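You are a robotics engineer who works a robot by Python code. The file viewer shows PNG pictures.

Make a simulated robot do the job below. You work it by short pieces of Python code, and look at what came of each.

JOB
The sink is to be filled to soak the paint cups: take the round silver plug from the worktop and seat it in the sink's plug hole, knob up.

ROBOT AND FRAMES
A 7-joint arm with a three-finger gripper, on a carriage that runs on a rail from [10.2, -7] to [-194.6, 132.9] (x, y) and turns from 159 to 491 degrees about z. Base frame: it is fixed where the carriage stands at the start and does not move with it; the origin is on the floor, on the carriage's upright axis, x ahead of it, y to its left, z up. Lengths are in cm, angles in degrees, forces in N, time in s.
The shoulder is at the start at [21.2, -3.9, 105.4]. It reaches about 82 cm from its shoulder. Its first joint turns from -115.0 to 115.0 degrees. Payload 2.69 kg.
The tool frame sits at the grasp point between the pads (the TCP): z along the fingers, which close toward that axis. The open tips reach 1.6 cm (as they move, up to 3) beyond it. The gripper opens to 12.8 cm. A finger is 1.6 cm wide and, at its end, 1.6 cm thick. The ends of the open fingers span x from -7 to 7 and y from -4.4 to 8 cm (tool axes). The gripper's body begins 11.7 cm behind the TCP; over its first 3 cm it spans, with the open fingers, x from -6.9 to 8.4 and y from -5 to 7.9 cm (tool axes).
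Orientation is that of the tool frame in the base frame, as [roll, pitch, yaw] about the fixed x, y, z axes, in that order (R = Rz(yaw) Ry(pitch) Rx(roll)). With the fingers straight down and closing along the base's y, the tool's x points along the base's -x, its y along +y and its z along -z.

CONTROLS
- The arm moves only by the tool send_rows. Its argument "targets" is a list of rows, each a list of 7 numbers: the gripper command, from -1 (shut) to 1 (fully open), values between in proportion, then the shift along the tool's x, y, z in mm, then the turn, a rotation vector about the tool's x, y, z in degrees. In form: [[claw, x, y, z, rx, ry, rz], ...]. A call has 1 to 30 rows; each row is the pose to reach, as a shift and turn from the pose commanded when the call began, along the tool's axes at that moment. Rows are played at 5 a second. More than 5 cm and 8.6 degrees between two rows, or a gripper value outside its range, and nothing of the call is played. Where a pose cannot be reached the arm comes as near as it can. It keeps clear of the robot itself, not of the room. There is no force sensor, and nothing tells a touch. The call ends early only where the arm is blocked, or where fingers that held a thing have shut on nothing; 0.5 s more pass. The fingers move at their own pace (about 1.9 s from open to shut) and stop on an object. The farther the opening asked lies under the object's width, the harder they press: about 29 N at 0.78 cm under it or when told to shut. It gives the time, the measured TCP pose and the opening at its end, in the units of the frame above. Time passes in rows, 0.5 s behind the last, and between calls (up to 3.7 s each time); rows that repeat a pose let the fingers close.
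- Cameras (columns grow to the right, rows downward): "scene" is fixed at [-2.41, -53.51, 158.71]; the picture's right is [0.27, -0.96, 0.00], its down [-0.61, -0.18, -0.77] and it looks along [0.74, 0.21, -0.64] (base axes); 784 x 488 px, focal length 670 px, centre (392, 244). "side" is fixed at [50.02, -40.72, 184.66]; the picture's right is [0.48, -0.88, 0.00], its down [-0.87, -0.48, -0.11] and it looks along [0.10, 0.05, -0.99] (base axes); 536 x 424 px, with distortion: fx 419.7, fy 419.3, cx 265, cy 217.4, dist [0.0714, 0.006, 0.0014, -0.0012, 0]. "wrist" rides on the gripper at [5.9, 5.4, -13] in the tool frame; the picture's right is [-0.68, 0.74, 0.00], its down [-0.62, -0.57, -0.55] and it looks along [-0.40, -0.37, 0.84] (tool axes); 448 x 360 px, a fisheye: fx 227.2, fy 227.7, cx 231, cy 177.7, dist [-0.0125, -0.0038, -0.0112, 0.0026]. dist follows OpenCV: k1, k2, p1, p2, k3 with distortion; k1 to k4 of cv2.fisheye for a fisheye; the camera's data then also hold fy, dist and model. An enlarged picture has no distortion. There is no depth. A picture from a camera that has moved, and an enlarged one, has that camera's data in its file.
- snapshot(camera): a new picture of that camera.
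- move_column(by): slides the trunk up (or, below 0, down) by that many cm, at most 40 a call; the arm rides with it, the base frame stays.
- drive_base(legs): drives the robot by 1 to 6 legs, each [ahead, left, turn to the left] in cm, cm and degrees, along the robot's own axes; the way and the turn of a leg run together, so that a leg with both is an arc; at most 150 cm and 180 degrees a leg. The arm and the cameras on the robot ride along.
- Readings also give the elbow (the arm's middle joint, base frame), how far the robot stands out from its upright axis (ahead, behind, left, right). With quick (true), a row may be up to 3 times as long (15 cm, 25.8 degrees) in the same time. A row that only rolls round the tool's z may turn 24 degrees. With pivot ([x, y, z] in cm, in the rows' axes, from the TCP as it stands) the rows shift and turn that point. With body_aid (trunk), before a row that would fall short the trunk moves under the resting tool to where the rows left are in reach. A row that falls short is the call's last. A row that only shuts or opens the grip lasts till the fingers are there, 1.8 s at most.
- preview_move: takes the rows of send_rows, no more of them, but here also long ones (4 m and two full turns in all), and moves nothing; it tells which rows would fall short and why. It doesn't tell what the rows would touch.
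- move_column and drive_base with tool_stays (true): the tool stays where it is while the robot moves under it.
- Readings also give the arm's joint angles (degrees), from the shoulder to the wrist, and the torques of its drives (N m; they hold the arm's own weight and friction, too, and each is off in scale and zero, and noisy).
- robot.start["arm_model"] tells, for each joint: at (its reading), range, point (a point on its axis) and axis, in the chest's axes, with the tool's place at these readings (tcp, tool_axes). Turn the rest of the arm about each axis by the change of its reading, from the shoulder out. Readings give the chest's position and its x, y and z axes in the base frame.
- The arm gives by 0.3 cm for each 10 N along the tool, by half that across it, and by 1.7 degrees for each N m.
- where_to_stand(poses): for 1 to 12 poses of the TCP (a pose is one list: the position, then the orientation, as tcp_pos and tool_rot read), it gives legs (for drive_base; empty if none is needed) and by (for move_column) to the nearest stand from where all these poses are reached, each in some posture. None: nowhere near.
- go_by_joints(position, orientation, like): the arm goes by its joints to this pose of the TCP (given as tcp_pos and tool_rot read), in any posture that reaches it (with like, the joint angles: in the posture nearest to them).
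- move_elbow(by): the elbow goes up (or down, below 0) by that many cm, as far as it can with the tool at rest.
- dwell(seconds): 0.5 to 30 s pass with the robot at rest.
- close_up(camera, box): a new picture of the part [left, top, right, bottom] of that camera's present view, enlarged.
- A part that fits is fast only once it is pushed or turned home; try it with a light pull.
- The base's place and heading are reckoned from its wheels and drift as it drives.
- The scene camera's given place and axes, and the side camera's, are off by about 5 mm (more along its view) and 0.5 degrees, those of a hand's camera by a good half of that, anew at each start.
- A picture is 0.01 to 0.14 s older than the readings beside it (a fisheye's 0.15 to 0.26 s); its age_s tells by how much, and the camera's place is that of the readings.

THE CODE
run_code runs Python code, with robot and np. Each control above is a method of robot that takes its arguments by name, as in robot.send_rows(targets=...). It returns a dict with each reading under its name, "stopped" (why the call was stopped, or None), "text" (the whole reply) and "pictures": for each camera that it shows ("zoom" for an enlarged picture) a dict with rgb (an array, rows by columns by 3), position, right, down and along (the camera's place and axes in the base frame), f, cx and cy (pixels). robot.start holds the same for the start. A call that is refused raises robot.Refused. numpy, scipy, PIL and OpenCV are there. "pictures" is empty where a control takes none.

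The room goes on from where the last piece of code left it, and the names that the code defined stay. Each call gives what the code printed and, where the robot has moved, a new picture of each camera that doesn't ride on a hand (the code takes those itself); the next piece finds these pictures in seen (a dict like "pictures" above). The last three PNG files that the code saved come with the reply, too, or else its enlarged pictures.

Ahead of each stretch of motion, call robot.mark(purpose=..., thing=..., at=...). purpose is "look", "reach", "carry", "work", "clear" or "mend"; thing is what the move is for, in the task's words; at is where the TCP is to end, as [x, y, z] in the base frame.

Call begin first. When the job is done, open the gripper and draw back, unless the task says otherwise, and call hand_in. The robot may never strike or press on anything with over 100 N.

Request:
begin()

```text
The code runs in /workdir/runs/start0.
clock: 0.0
tcp_pos: [49.07, -4.37, 120.56]
tool_rot: [180.0, -0.1, -180.0]
finger_gap: 12.81
joint angles: [14.4, -13.5, 10.3, 53.2, -68.6, 157.9, -69.6]
joint torques: [0.0, -0.66, -10.13, -6.41, 0.02, 0.04, -0.08]
elbow: [29.52, -4.22, 135.15]
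trunk travel left (down, up): [-69.1, 29.9]
robot x, y, heading: [0.15, -0.33, 0.1]
stands out: [57.2, 218.8, 154.8, 28.9]
chest position: [0.03, 0.07, 107.33]
chest axes: [[1.0, 0.0, 0.0], [0.0, 1.0, 0.0], [0.0, 0.0, 1.0]]
at 0 s; pictures: scene, side
```

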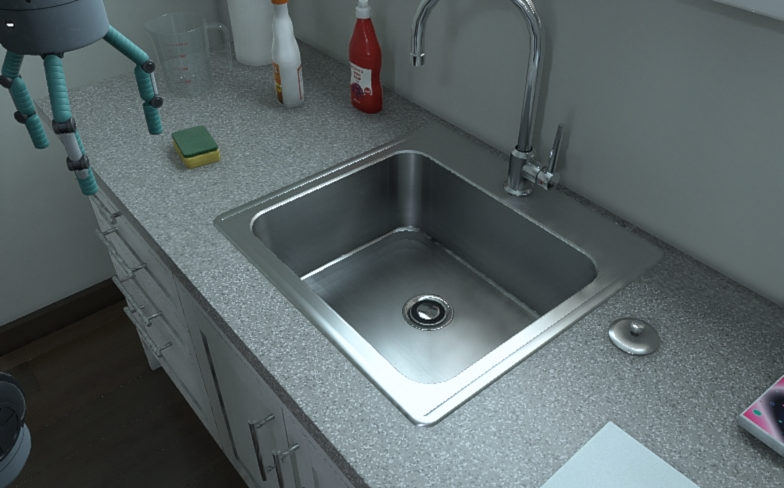

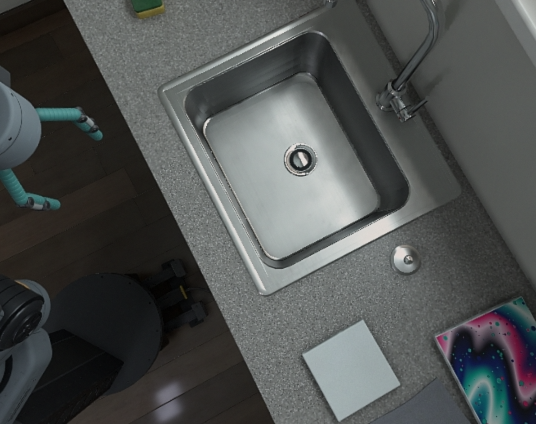

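```python
import numpy as np, cv2
from PIL import Image
print(robot.start.keys())
print(robot.start['arm_model'])
for k,v in robot.start['pictures'].items():
    print(k,{a:b for a,b in v.items() if a!='rgb'})
def save(p,name):
    Image.fromarray(p['rgb']).save(name)
Z={}
Z['sp']=robot.close_up(camera='scene',box=[584,300,684,370])['pictures']['zoom']
Z['dp']=robot.close_up(camera='side',box=[370,230,440,290])['pictures']['zoom']
Z['sh']=robot.close_up(camera='scene',box=[378,278,478,348])['pictures']['zoom']
Z['dh']=robot.close_up(camera='side',box=[265,130,335,190])['pictures']['zoom']
for k,v in Z.items():
    print(k,v['rgb'].shape,{a:b for a,b in v.items() if a!='rgb'})
save(Z['sp'],'a.png');save(Z['dp'],'b.png');save(Z['sh'],'c.png')
```

```text
dict_keys(['stopped', 'text', 'clock', 'tcp_pos', 'tool_rot', 'finger_gap', 'joint angles', 'joint torques', 'elbow', 'trunk travel left (down, up)', 'robot x, y, heading', 'stands out', 'chest position', 'chest axes', 'pictures', 'arm_model'])
{'at': [14.37, -13.45, 10.34, 53.21, -68.64, 157.91, -69.55], 'range': [[-112.0, 112.0], [-135.0, 135.0], [-18.0, 155.0], [2.0, 147.0], [-164.0, 164.0], [-164.0, 164.0], [-172.0, 172.0]], 'point': [[6.0, 0.0, -10.0], [21.21, -3.9, -2.0], [21.21, -3.9, 0.0], [29.82, -4.03, 27.62], [34.93, -4.12, 34.09], [49.12, -4.34, 41.15], [49.13, -4.34, 34.15]], 'axis': [[0.0, 0.0, -1.0], [0.0, 0.0, -1.0], [0.016, 0.9999, 0.0], [0.016, 0.9999, 0.0], [0.8953, -0.0143, 0.4453], [0.8119, 0.3024, -0.4994], [0.0008, 0.0006, -1.0]], 'slides': [False, False, False, False, False, False, False], 'tcp': [49.15, -4.33, 13.15], 'tool_axes': [[-1.0, 0.0005, -0.0008], [0.0005, 1.0, 0.0005], [0.0008, 0.0006, -1.0]]}
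scene {'position': array([ -2.41, -53.51, 158.71]), 'right': array([ 0.2748, -0.9615,  0.    ]), 'down': array([-0.6127, -0.1751, -0.7707]), 'along': array([ 0.741 ,  0.2118, -0.6372]), 'f': 670.4, 'cx': 392.0, 'cy': 244.0, 'age_s': 0.046}
wrist {'position': array([ 43.15,   0.98, 133.55]), 'right': array([6.765e-01, 7.364e-01, 5.000e-04]), 'down': array([ 0.6156, -0.5659,  0.5485]), 'along': array([ 0.4042, -0.3707, -0.8362]), 'f': 227.2, 'cx': 231.0, 'cy': 177.7, 'fy': 227.7, 'dist': array([-0.0125, -0.0038, -0.0112,  0.0026]), 'model': 'fisheye', 'age_s': 0.197}
side {'position': array([ 50.02, -40.72, 184.66]), 'right': array([ 0.4789, -0.8779,  0.    ]), 'down': array([-0.8726, -0.476 , -0.1091]), 'along': array([ 0.0957,  0.0522, -0.994 ]), 'f': 419.7, 'cx': 265.0, 'cy': 217.4, 'fy': 419.3, 'dist': array([ 0.0714,  0.006 ,  0.0014, -0.0012,  0.    ]), 'model': 'radial', 'age_s': 0.022}
sp (488, 784, 3) {'position': array([ -2.41, -53.51, 158.71]), 'right': array([ 0.2748, -0.9615,  0.    ]), 'down': array([-0.6127, -0.1751, -0.7707]), 'along': array([ 0.741 ,  0.2118, -0.6372]), 'f': 4673.5, 'cx': -1295.1, 'cy': -390.4, 'age_s': 0.046}
dp (421, 536, 3) {'position': array([ 50.02, -40.72, 184.66]), 'right': array([ 0.4789, -0.8779,  0.    ]), 'down': array([-0.8726, -0.476 , -0.1091]), 'along': array([ 0.0957,  0.0522, -0.994 ]), 'f': 2959.0, 'cx': -710.3, 'cy': -87.4, 'age_s': 0.022}
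sh (488, 784, 3) {'position': array([ -2.41, -53.51, 158.71]), 'right': array([ 0.2748, -0.9615,  0.    ]), 'down': array([-0.6127, -0.1751, -0.7707]), 'along': array([ 0.741 ,  0.2118, -0.6372]), 'f': 4673.5, 'cx': 141.0, 'cy': -237.0, 'age_s': 0.046}
dh (421, 536, 3) {'position': array([ 50.02, -40.72, 184.66]), 'right': array([ 0.4789, -0.8779,  0.    ]), 'down': array([-0.8726, -0.476 , -0.1091]), 'along': array([ 0.0957,  0.0522, -0.994 ]), 'f': 2951.0, 'cx': 22.1, 'cy': 613.6, 'age_s': 0.022}
at 0 s; pictures: a.png, b.png, c.png
```

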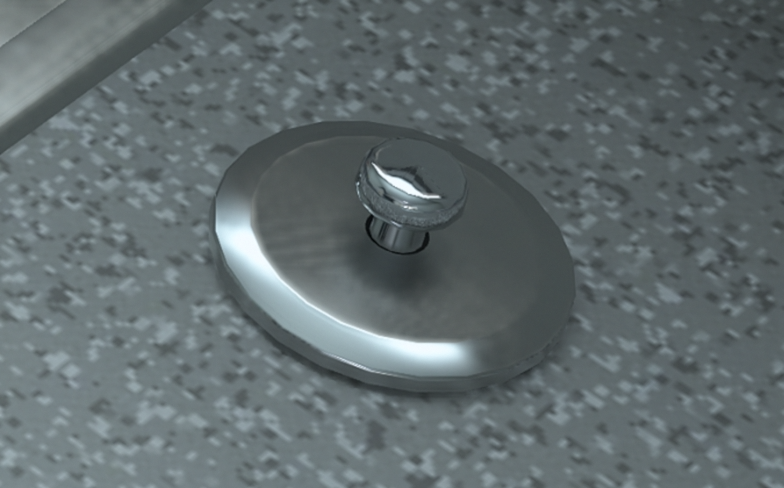

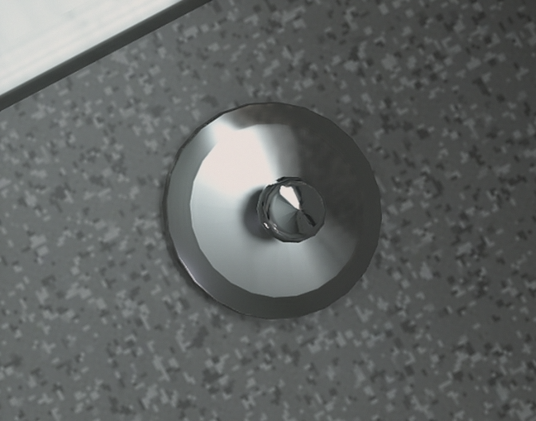

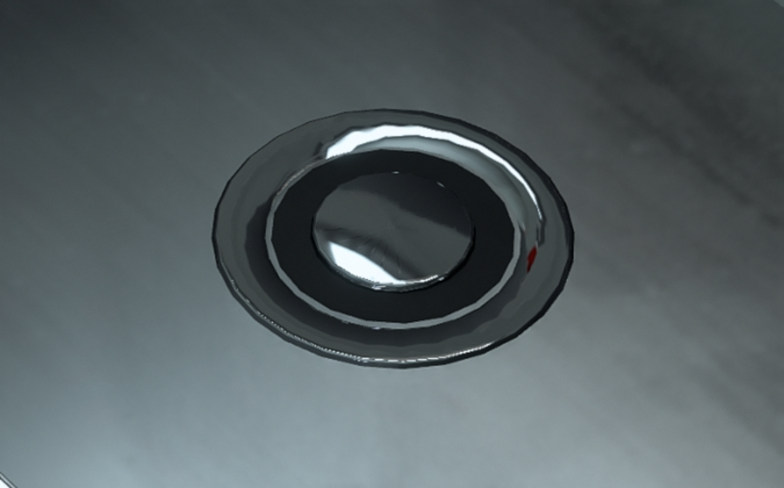

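```python
def ray(p,u,v):
    if p.get('model')=='fisheye':
        K=np.array([[p['f'],0,p['cx']],[0,p['fy'],p['cy']],[0,0,1.]])
        x,y=cv2.fisheye.undistortPoints(np.array([[[u,v]]],float),K,np.array(p['dist'],float))[0,0]
    elif p.get('model')=='radial':
        K=np.array([[p['f'],0,p['cx']],[0,p['fy'],p['cy']],[0,0,1.]])
        x,y=cv2.undistortPoints(np.array([[[u,v]]],float),K,np.array(p['dist'],float))[0,0]
    else:
        x=(u-p['cx'])/p['f'];y=(v-p['cy'])/p.get('fy',p['f'])
    d=x*np.array(p['right'])+y*np.array(p['down'])+np.array(p['along'])
    return np.array(p['position'],float),d/np.linalg.norm(d)
def tri(*rs):
    A=np.zeros((3,3));b=np.zeros(3)
    for o,d in rs:
        M=np.eye(3)-np.outer(d,d);A+=M;b+=M@o
    x=np.linalg.solve(A,b)
    return x,[round(float(np.linalg.norm(np.cross(x-o,d))),2) for o,d in rs]
def onz(p,u,v,z):
    o,d=ray(p,u,v);return o+d*(z-o[2])/d[2]
def proj(p,X):
    X=np.atleast_2d(X)-p['position']
    c=np.stack([X@p['right'],X@p['down'],X@p['along']],1)
    K=np.array([[p['f'],0,p['cx']],[0,p.get('fy',p['f']),p['cy']],[0,0,1.]])
    if p.get('model')=='fisheye':
        return cv2.fisheye.projectPoints(c[None],np.zeros(3),np.zeros(3),K,np.array(p['dist'],float))[0][0]
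    if p.get('model')=='radial':
        return cv2.projectPoints(c,np.zeros(3),np.zeros(3),K,np.array(p['dist'],float))[0][:,0]
    return (c/c[:,2:])[:,:2]*[K[0,0],K[1,1]]+[p['cx'],p['cy']]
np.set_printoptions(precision=2,suppress=True)
print('knob top',tri(ray(Z['sp'],415,170),ray(Z['dp'],297,210)))
print('disc',tri(ray(Z['sp'],394,251),ray(Z['dp'],274,210)))
print('hole',tri(ray(Z['sh'],393,237),ray(Z['dh'],268,210)))
S=robot.start['pictures']
for n,a,b in [('rim FL',(215,221),(159,90)),('rim FR',(423,425),(264,294)),('rim BR',(663,254),(461,193)),('tap base',(518,190),(385,102))]:
    print(n,tri(ray(S['scene'],*a),ray(S['side'],*b)))
save(Z['dh'],'a.png')
w=robot.snapshot(camera='wrist')['pictures']['wrist']
Image.fromarray(w['rgb']).resize((896,720),Image.LANCZOS).save('b.png')
Z['g']=robot.close_up(camera='scene',box=[0,0,260,220])['pictures']['zoom']
save(Z['g'],'c.png')
```

```text
knob top (array([ 65.45, -67.5 ,  94.15]), [0.25, 0.25])
disc (array([ 65.5 , -67.58,  91.88]), [0.29, 0.29])
hole (array([ 78.71, -36.31,  74.92]), [0.56, 0.56])
rim FL (array([73.24, -1.16, 91.69]), [0.53, 0.53])
rim FR (array([ 44.16, -43.85,  91.74]), [0.16, 0.16])
rim BR (array([ 84.63, -71.7 ,  91.59]), [0.37, 0.37])
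tap base (array([ 95.35, -47.7 ,  91.8 ]), [0.57, 0.57])
at 0 s; pictures: a.png, b.png, c.png
```

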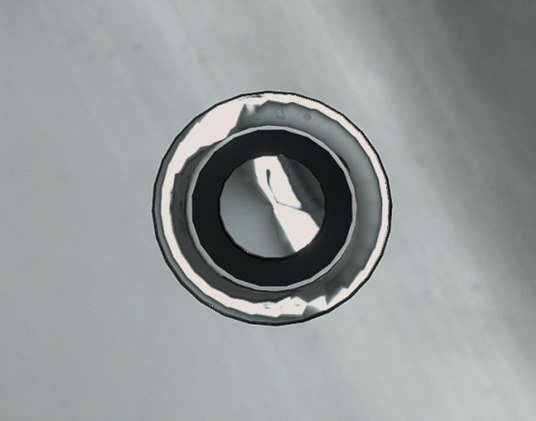

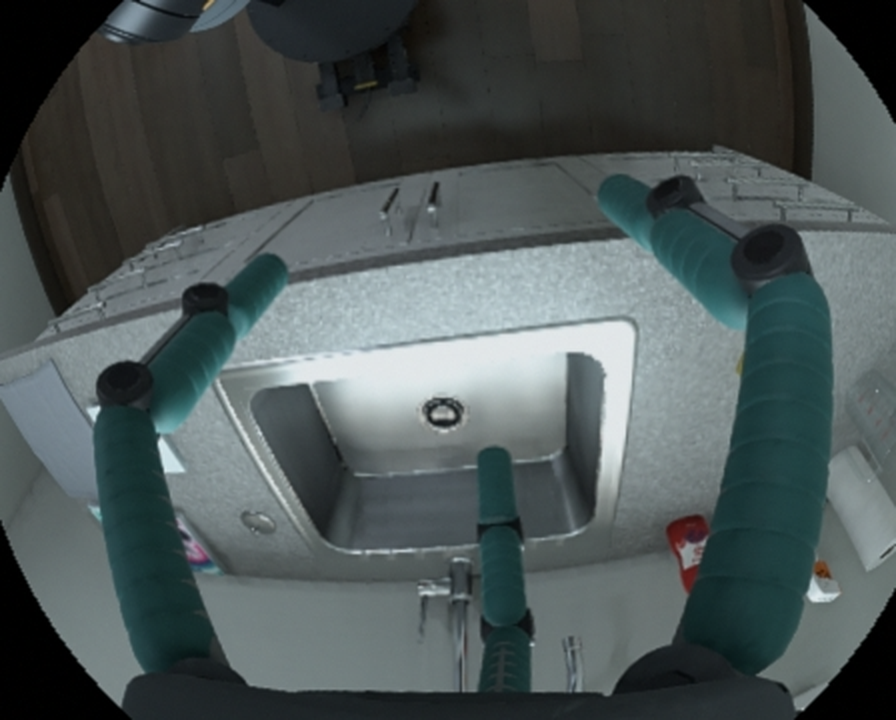

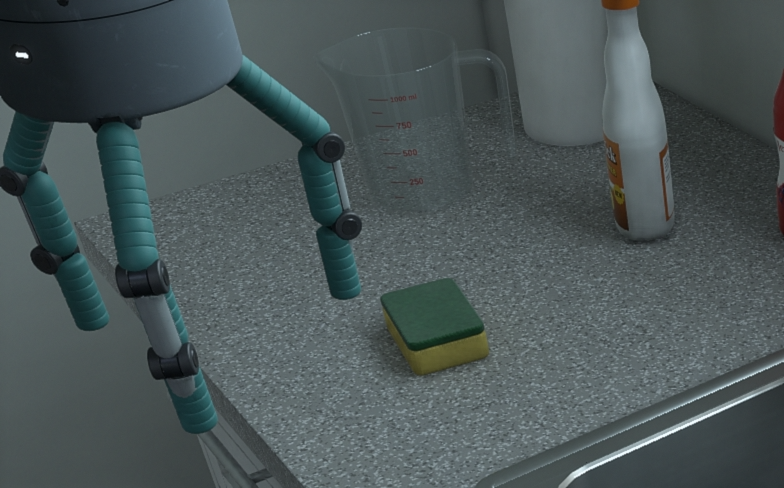

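```python
from scipy.spatial.transform import Rotation as Rot
from scipy.optimize import least_squares
def big(p,box,s,name,gamma=1.0,pts=None,grid=None):
    im=p['rgb'][box[1]:box[3],box[0]:box[2]]
    im=cv2.resize(im,None,fx=s,fy=s,interpolation=cv2.INTER_CUBIC)
    im=(255*(im/255.)**gamma).astype(np.uint8).copy()
    if grid:
        for u in range(-(-box[0]//grid)*grid,box[2],grid):
            x=int((u-box[0]+.5)*s);cv2.line(im,(x,0),(x,8),(255,255,0),1);cv2.putText(im,str(u),(x-12,22),0,0.4,(255,255,0),1)
        for v in range(-(-box[1]//grid)*grid,box[3],grid):
            y=int((v-box[1]+.5)*s);cv2.line(im,(0,y),(8,y),(255,255,0),1);cv2.putText(im,str(v),(10,y+4),0,0.4,(255,255,0),1)
    if pts is not None:
        for P,c in pts:
            for u,v in P:
                cv2.circle(im,(int((u-box[0]+.5)*s),int((v-box[1]+.5)*s)),1,c,-1)
    Image.fromarray(im).save(name)
big(Z['sp'],[190,100,600,420],3,'a.png',0.7,grid=20)
big(Z['dp'],[150,85,400,335],4,'b.png',0.7,grid=20)
big(Z['sh'],[190,90,600,390],3,'c.png',0.7,grid=20)
print('spout',tri(ray(S['scene'],417,63),ray(w,286,320)))
print('hole w',tri(ray(Z['sh'],393,237),ray(Z['dh'],272,208),ray(w,221.3,205.7)))
def toolR(az,tilt,spin):
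    # tool z leans toward azimuth az by tilt; spin = azimuth of the tool's +y when upright
    R0=Rot.from_euler('z',spin-90,degrees=True).as_matrix()@np.diag([-1.,1,-1])
    a=np.radians(az);ax=np.array([np.sin(a),-np.cos(a),0])
    return Rot.from_rotvec(ax*np.radians(tilt)).as_matrix()@R0
def eul(R): return Rot.from_matrix(R).as_euler('xyz',degrees=True)
for name,P,az in [('plug',np.array([65.5,-67.5,93.6]),-47.6),('hole',np.array([78.7,-36.3,77.0]),-23)]:
  for t in [0,5,10,15,18,21,25,30]:
    R=toolR(az,t,90+az)
    p=P-R[:,2]*2.0
    r=robot.where_to_stand(poses=[list(p)+list(eul(R))])
    print(name,t,R[:,2],r['text'])
```

```text
spout (array([ 98.04, -29.05, 111.57]), [0.11, 0.11])
hole w (array([ 79.02, -36.18,  73.8 ]), [0.85, 0.36, 0.7])
plug 0 [ 0.  0. -1.] legs: None
by: None
plug 5 [ 0.06 -0.06 -1.  ] legs: None
by: None
plug 10 [ 0.12 -0.13 -0.98] legs: None
by: None
plug 15 [ 0.17 -0.19 -0.97] legs: None
by: None
plug 18 [ 0.21 -0.23 -0.95] legs: None
by: None
plug 21 [ 0.24 -0.26 -0.93] legs: [[9.88, -6.75, 0.0], [0.0, 0.0, -30.0]]
by: 10.0
plug 25 [ 0.28 -0.31 -0.91] legs: [[9.88, -6.75, 0.0], [0.0, 0.0, -30.0]]
by: 10.0
plug 30 [ 0.34 -0.37 -0.87] legs: [[9.88, -6.75, 0.0], [0.0, 0.0, -30.0]]
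by: 10.0
hole 0 [ 0.  0. -1.] legs: None
by: None
hole 5 [ 0.08 -0.03 -1.  ] legs: [[9.88, -6.75, 0.0]]
by: 0.0
hole 10 [ 0.16 -0.07 -0.98] legs: [[9.88, -6.75, 0.0]]
by: 0.0
hole 15 [ 0.24 -0.1  -0.97] legs: [[9.88, -6.75, 0.0]]
by: 0.0
hole 18 [ 0.28 -0.12 -0.95] legs: [[9.88, -6.75, 0.0]]
by: 0.0
hole 21 [ 0.33 -0.14 -0.93] legs: [[9.88, -6.75, 0.0]]
by: 0.0
hole 25 [ 0.39 -0.17 -0.91] legs: [[8.0, -5.47, 0.0]]
by: 0.0
hole 30 [ 0.46 -0.2  -0.87] legs: [[6.38, -4.36, 0.0]]
by: 0.0
at 0 s; pictures: scene, side, a.png, b.png, c.png
```

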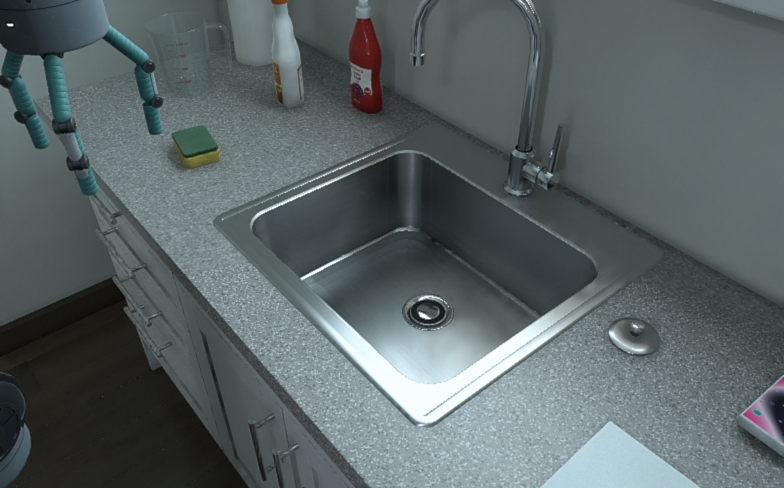

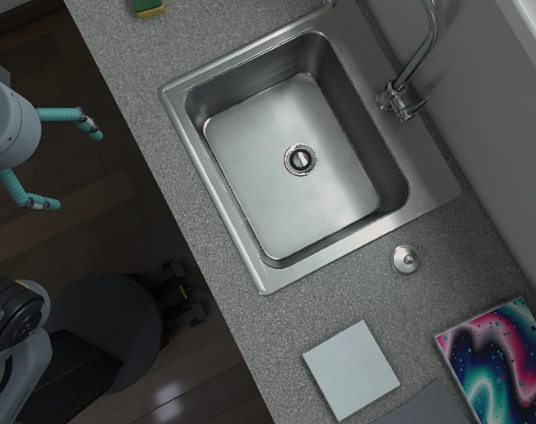

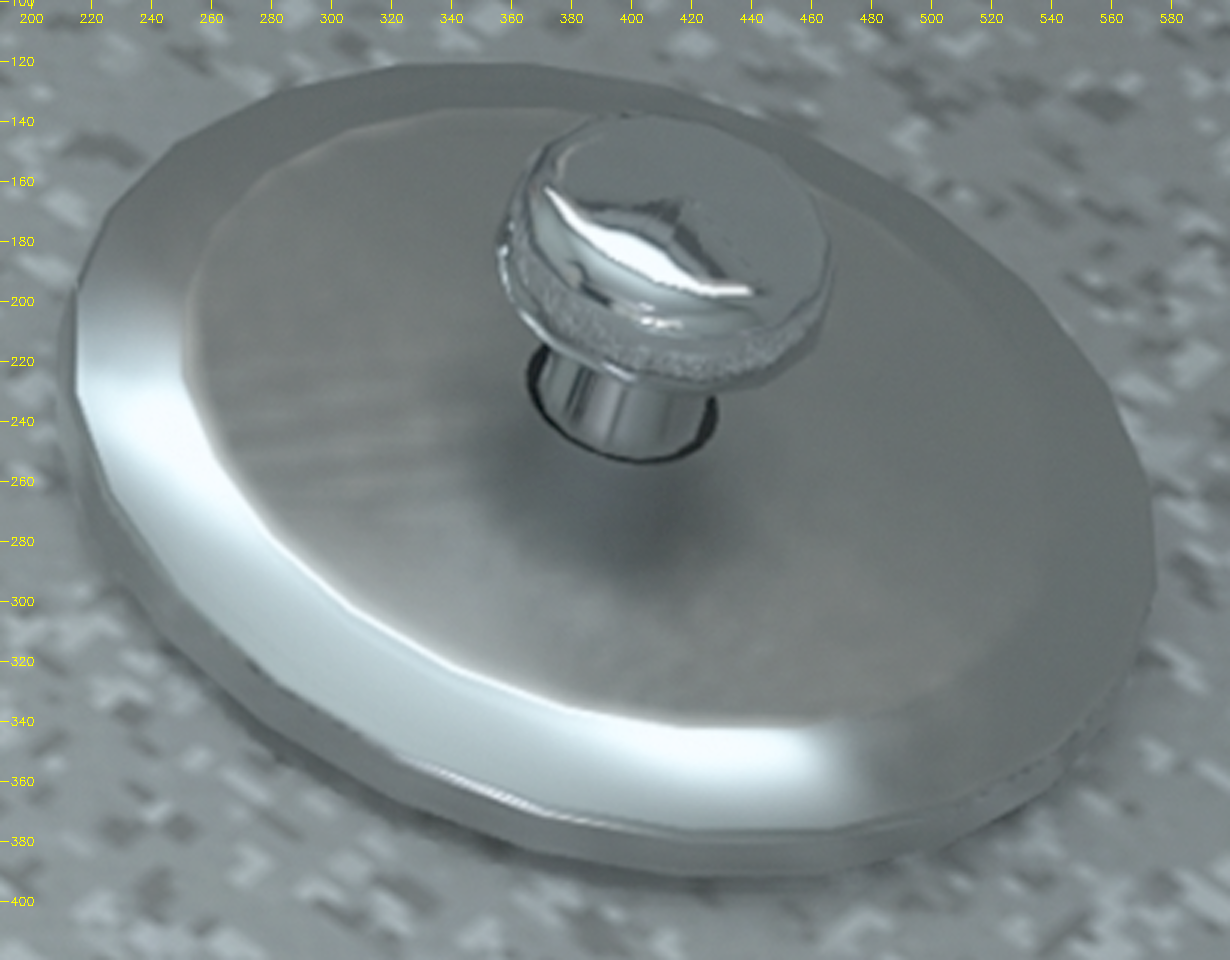

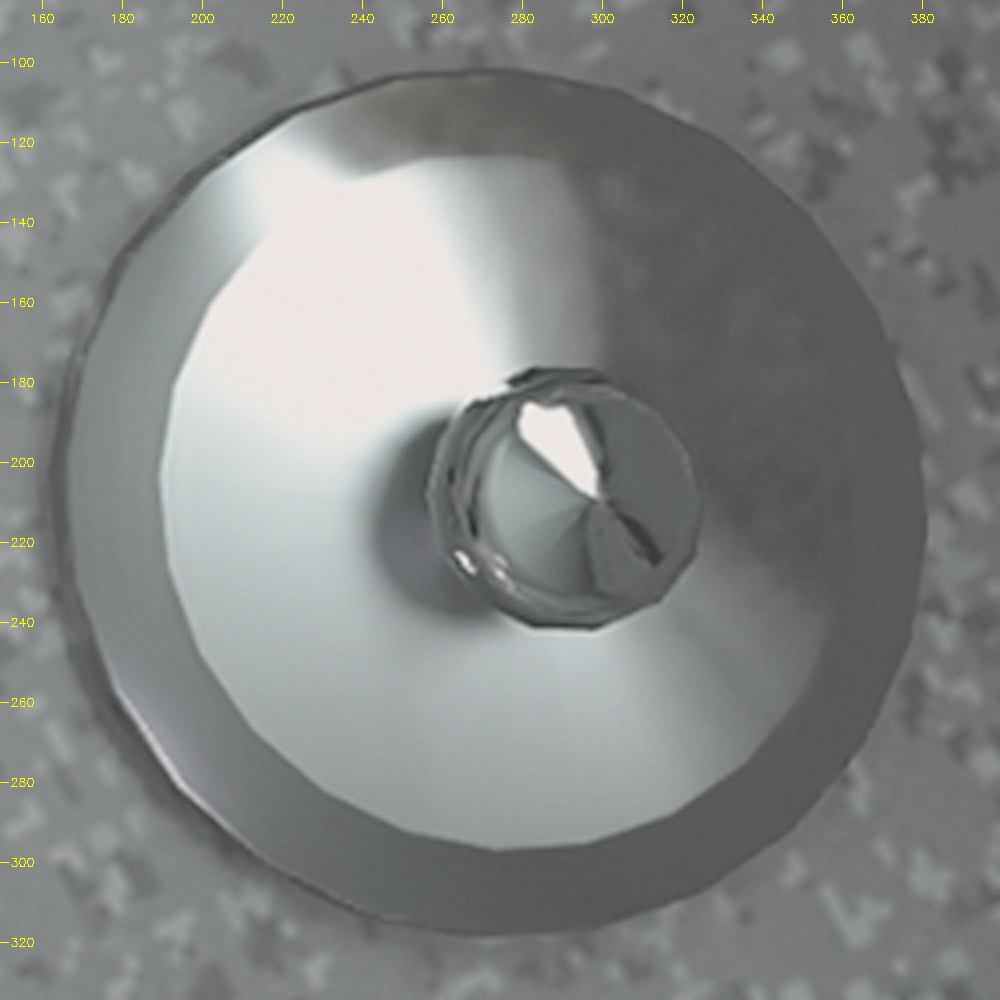

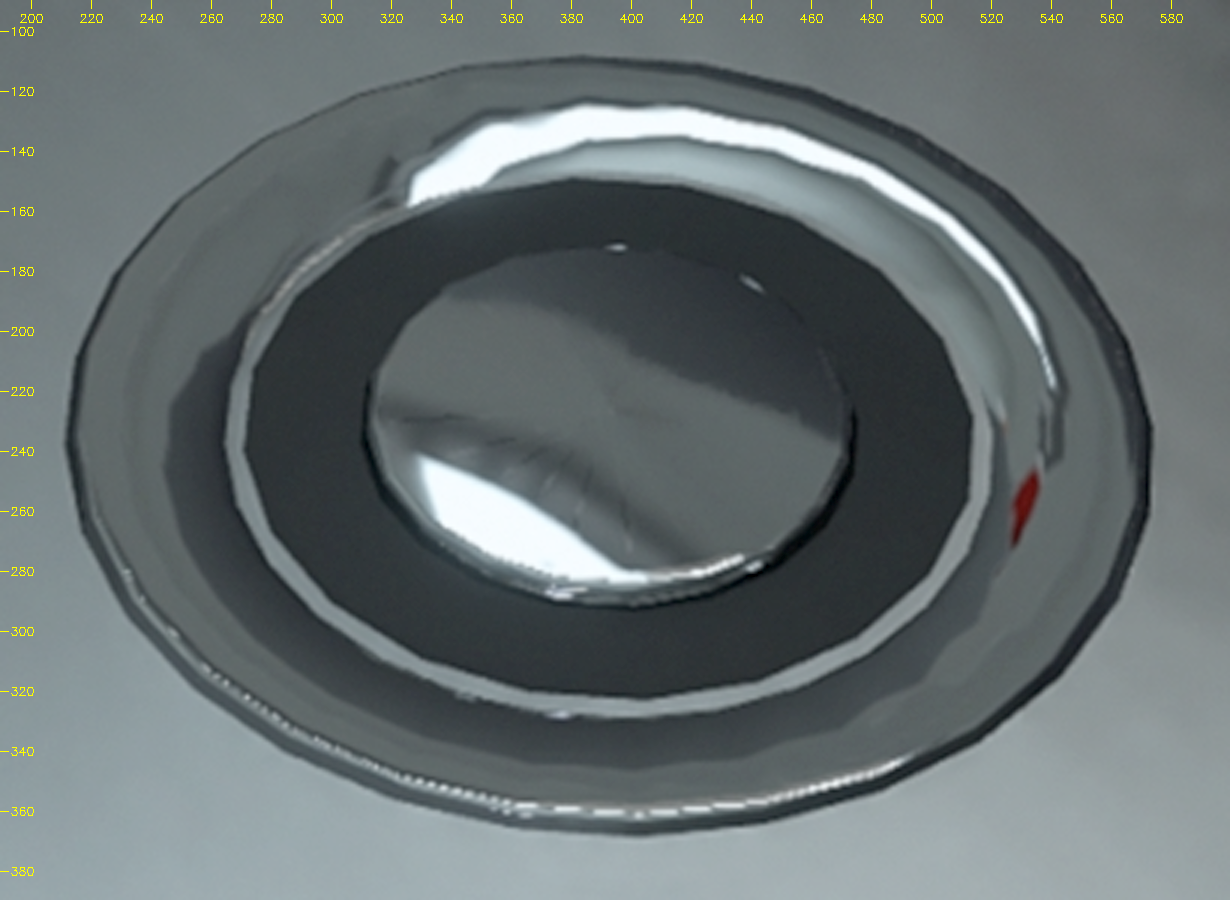

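```python
Z['g1']=robot.close_up(camera='scene',box=[0,10,180,200])['pictures']['zoom']
Z['g2']=robot.close_up(camera='side',box=[0,90,130,220])['pictures']['zoom']
Z['g3']=robot.close_up(camera='scene',box=[80,15,190,140])['pictures']['zoom']
big(Z['g1'],[0,0,784,488],2,'a.png',0.7,grid=40)
big(Z['g2'],[0,0,536,421],2,'b.png',0.7,grid=40)
big(Z['g3'],[200,0,600,488],2,'c.png',0.7,grid=40)
```

```text
at 0 s; pictures: a.png, b.png, c.png
```

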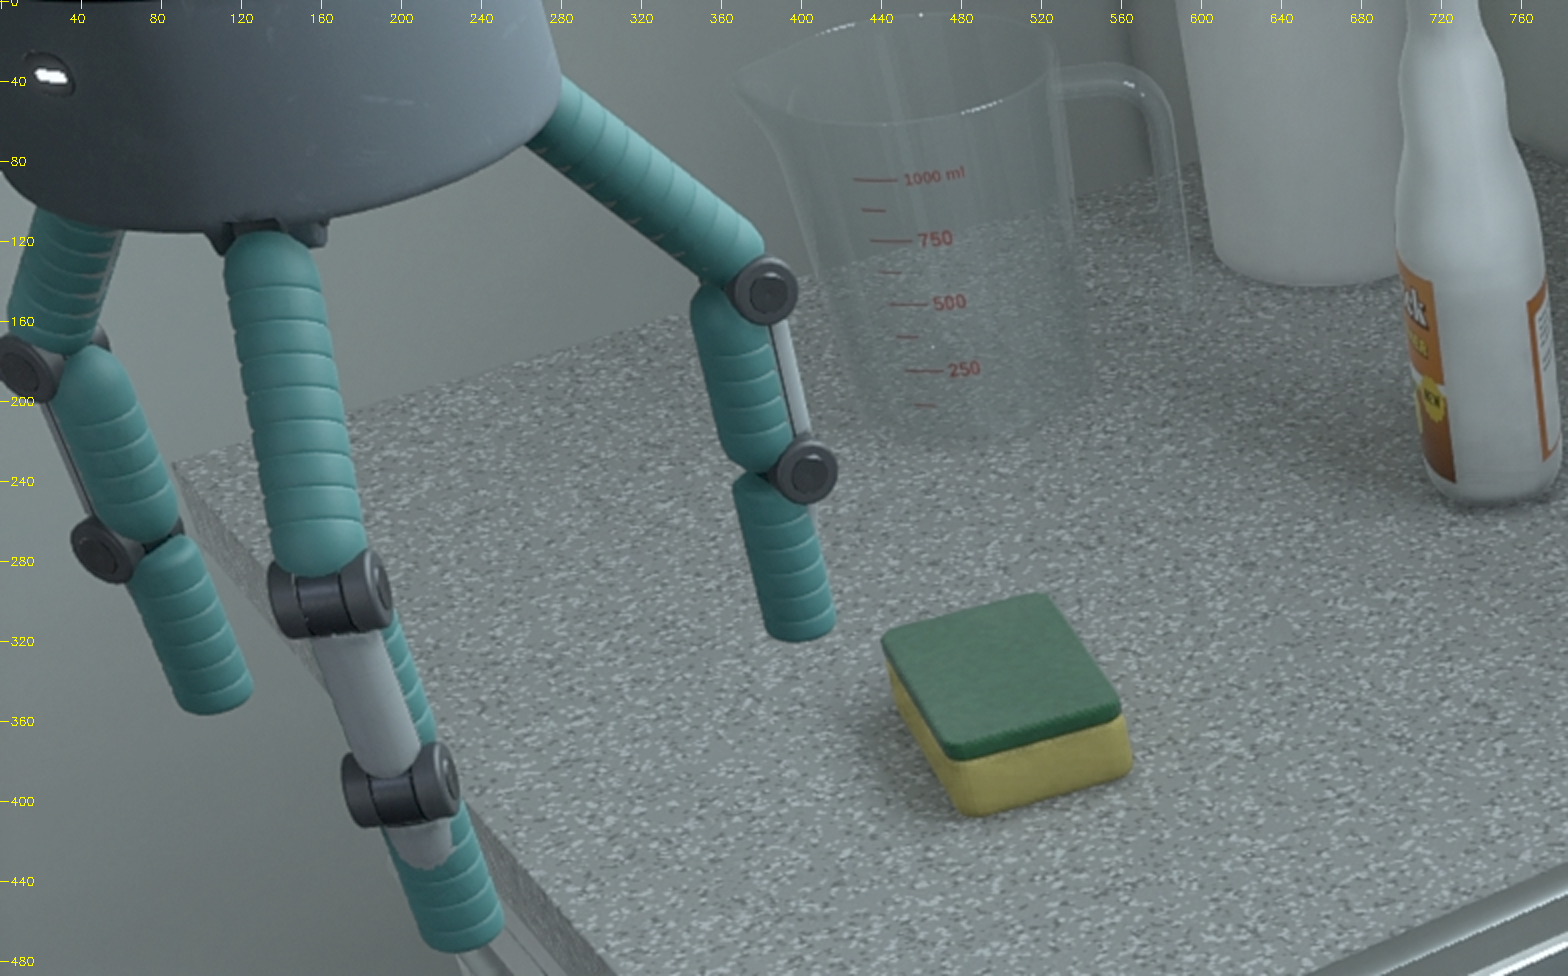

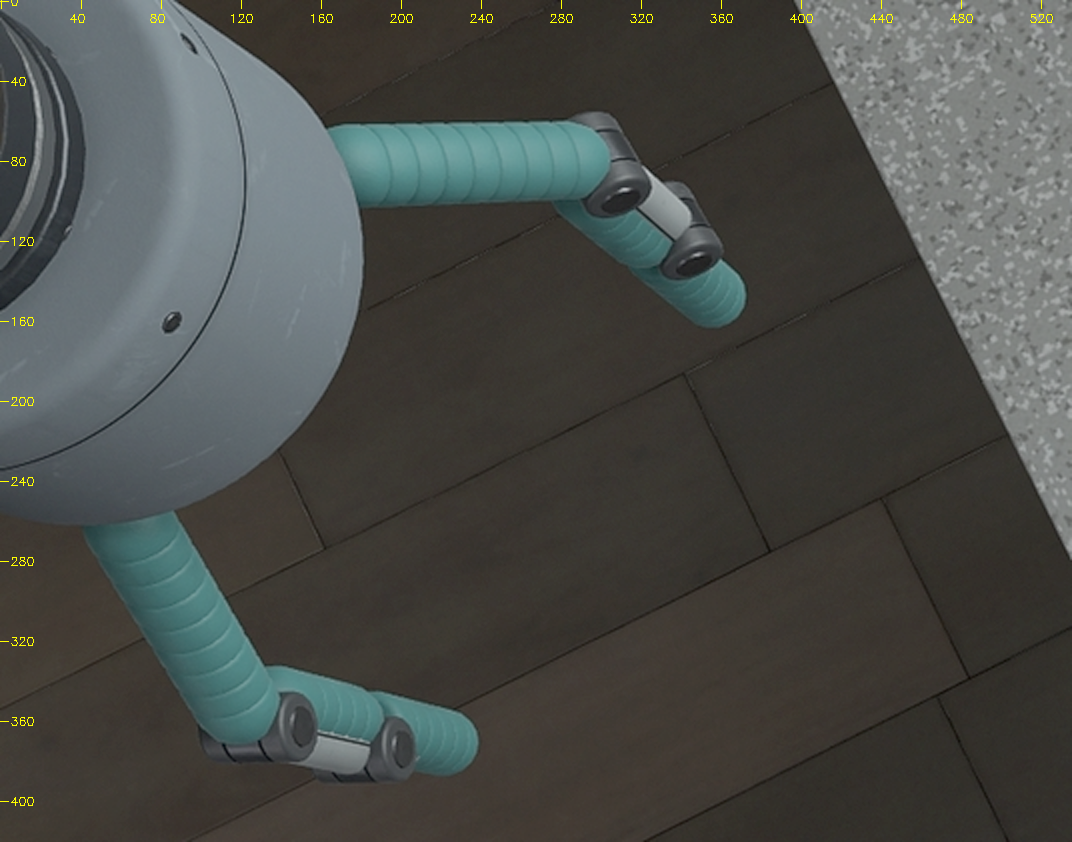

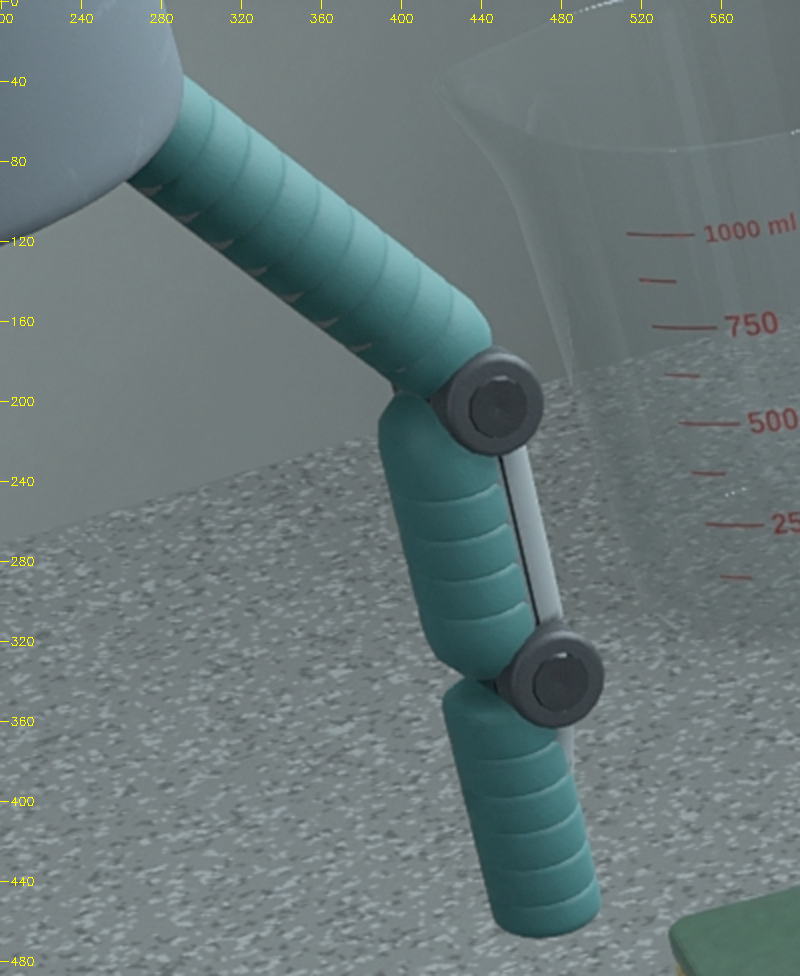

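```python
def rect(p,c,half,res,z):
    g=np.arange(-half,half,res)
    X,Y=np.meshgrid(g+c[0],g+c[1])
    uv=proj(p,np.stack([X.ravel(),Y.ravel(),np.full(X.size,z)],1)).astype(np.float32).reshape(X.shape+(2,))
    im=cv2.cvtColor(p['rgb'],cv2.COLOR_RGB2GRAY).astype(np.float32)
    r=cv2.remap(im,uv[...,0],uv[...,1],cv2.INTER_LINEAR,borderMode=cv2.BORDER_REPLICATE)
    return cv2.GaussianBlur(r,(0,0),1)-cv2.GaussianBlur(r,(0,0),8)
def zoom_at(cam,X,hw,hh=None,ref=None):
    p=S[cam] if ref is None else ref
    H,W=p['rgb'].shape[:2]
    hh=hh or hw*H/W
    u,v=proj(p,np.array(X,float))[0]
    u=np.clip(u,hw,W-hw);v=np.clip(v,hh,H-hh)
    return robot.close_up(camera=cam,box=[int(u-hw),int(v-hh),int(u+hw),int(v+hh)])['pictures']['zoom']
plane=[]
for c in [(55,-60),(73,-73),(58,-75),(42,-51),(33,-58),(80,2),(90,-6),(76,8),(80,-80)]:
    X=np.array([c[0],c[1],91.2])
    a=zoom_at('scene',X,75);b=zoom_at('side',X,45)
    ra=rect(a,c,2,0.04,91.2);rb=rect(b,c,4,0.04,91.2)
    m=cv2.matchTemplate(rb,ra,cv2.TM_CCOEFF_NORMED)
    _,mx,_,loc=cv2.minMaxLoc(m)
    d=(np.array(loc)-50)*0.04
    print(c,round(mx,2),d)
    if mx>0.4: plane.append((a,proj(a,X)[0],b,proj(b,X+[d[0],d[1],0])[0]))
Z['wh']=robot.close_up(camera='wrist',box=[190,180,252,232])['pictures']['zoom']
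Z['wp']=robot.close_up(camera='wrist',box=[100,238,158,284])['pictures']['zoom']
print({a:b for a,b in Z['wp'].items() if a!='rgb'},Z['wp']['rgb'].shape)
big(Z['wh'],[0,0,448,360],2,'a.png',0.8,grid=40)
big(Z['wp'],[0,0,448,360],2,'b.png',0.8,grid=40)
```

```text
(55, -60) 0.98 [-0.48  0.44]
(73, -73) 0.97 [-0.48  0.68]
(58, -75) 0.96 [-0.44  0.52]
(42, -51) 0.97 [-0.56  0.28]
(33, -58) 0.13 [-2.   -0.44]
(80, 2) 0.98 [-0.64  1.08]
(90, -6) 0.98 [-0.6   1.08]
(76, 8) 0.96 [-0.68  1.12]
(80, -80) 0.96 [-0.48  0.8 ]
{'position': array([ 43.15,   0.98, 133.55]), 'right': array([0.68, 0.74, 0.  ]), 'down': array([ 0.62, -0.57,  0.55]), 'along': array([ 0.4 , -0.37, -0.84]), 'f': 1177.1, 'cx': 850.7, 'cy': -286.6, 'age_s': 0.197} (448, 448, 3)
at 0 s; pictures: a.png, b.png
```

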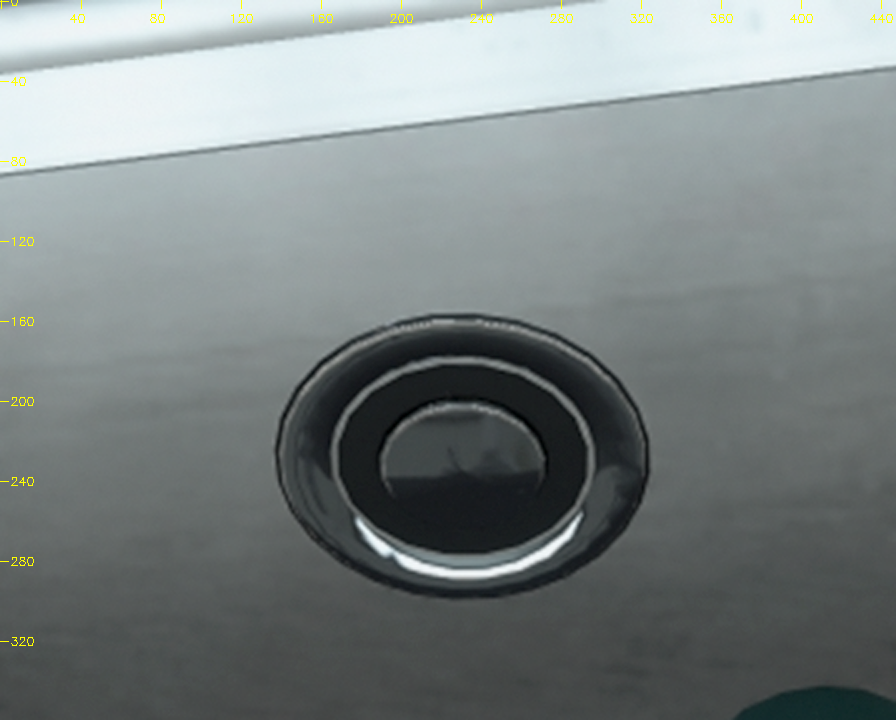

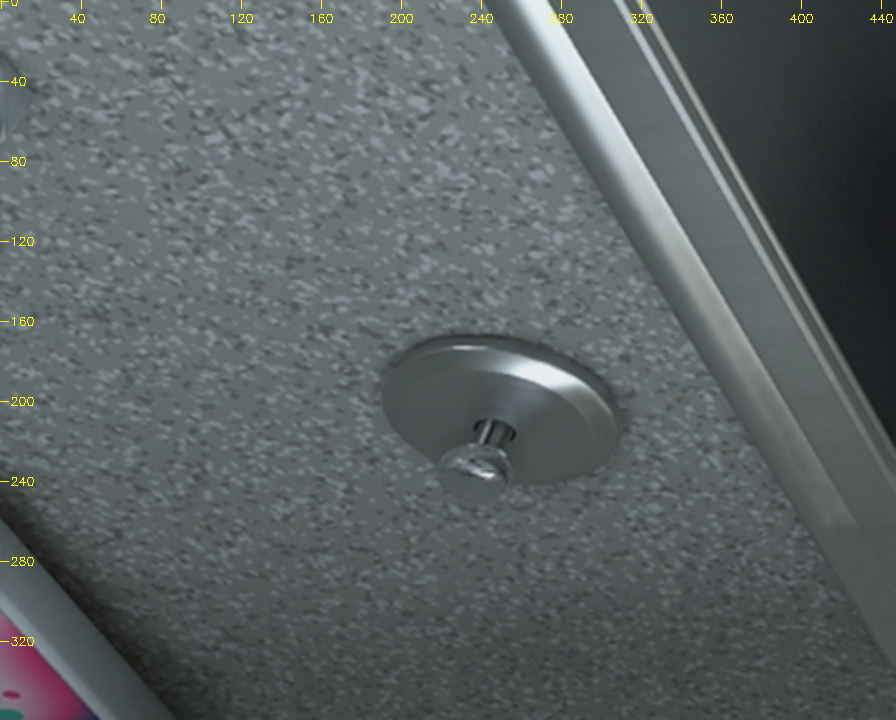

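```python
tracks=[]  # list of dict cam->(pic,uv), on worktop plane
for c in [(55,-60),(73,-73),(58,-75),(42,-51),(80,2),(90,-6),(76,8),(80,-80),(58,-18),(50,-30),(66,-6)]:
    X=np.array([c[0],c[1],91.2])
    b=zoom_at('side',X,45)
    rb=rect(b,c,1.6,0.04,91.2)
    t=[('side',b,proj(b,X)[0])]
    for cam,hw in [('scene',75),('wrist',25)]:
        a=zoom_at(cam,X,hw)
        ra=rect(a,c,3.6,0.04,91.2)
        m=cv2.matchTemplate(ra,rb,cv2.TM_CCOEFF_NORMED)
        _,mx,_,loc=cv2.minMaxLoc(m)
        d=(np.array(loc)-50)*0.04
        print(c,cam,round(mx,2),d)
        if mx>0.5: t.append((cam,a,proj(a,X+[d[0],d[1],0])[0]))
    tracks.append((X,t))
Z['w0']=robot.close_up(camera='wrist',box=[290,70,410,160])['pictures']['zoom']
Z['w2']=robot.close_up(camera='wrist',box=[45,115,155,215])['pictures']['zoom']
Z['w1']=robot.close_up(camera='wrist',box=[215,215,285,285])['pictures']['zoom']
for k,n in [('w0','a.png'),('w2','b.png'),('w1','c.png')]:
    big(Z[k],[0,0,448,448],2,n,0.7,grid=40)
```

```text
(55, -60) scene 0.99 [ 0.48 -0.44]
(55, -60) wrist 0.96 [-0.2   0.08]
(73, -73) scene 0.96 [ 0.48 -0.68]
(73, -73) wrist 0.93 [-0.4   0.16]
(58, -75) scene 0.97 [ 0.44 -0.52]
(58, -75) wrist 0.94 [-0.32  0.2 ]
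(42, -51) scene 0.96 [ 0.56 -0.32]
(42, -51) wrist 0.16 [1.   1.76]
(80, 2) scene 0.97 [ 0.64 -1.08]
(80, 2) wrist 0.96 [-0.16 -0.4 ]
(90, -6) scene 0.98 [ 0.6  -1.08]
(90, -6) wrist 0.96 [-0.24 -0.36]
(76, 8) scene 0.98 [ 0.68 -1.12]
(76, 8) wrist 0.47 [-0.08 -0.4 ]
(80, -80) scene 0.93 [ 0.48 -0.8 ]
(80, -80) wrist 0.89 [-0.52  0.24]
(58, -18) scene 0.97 [ 0.68 -0.64]
(58, -18) wrist 0.91 [-0.04 -0.16]
(50, -30) scene 0.95 [ 0.64 -0.48]
(50, -30) wrist 0.71 [-0.04 -0.04]
(66, -6) scene 0.98 [ 0.68 -0.84]
(66, -6) wrist 0.93 [-0.04 -0.28]
at 0 s; pictures: a.png, b.png, c.png
```

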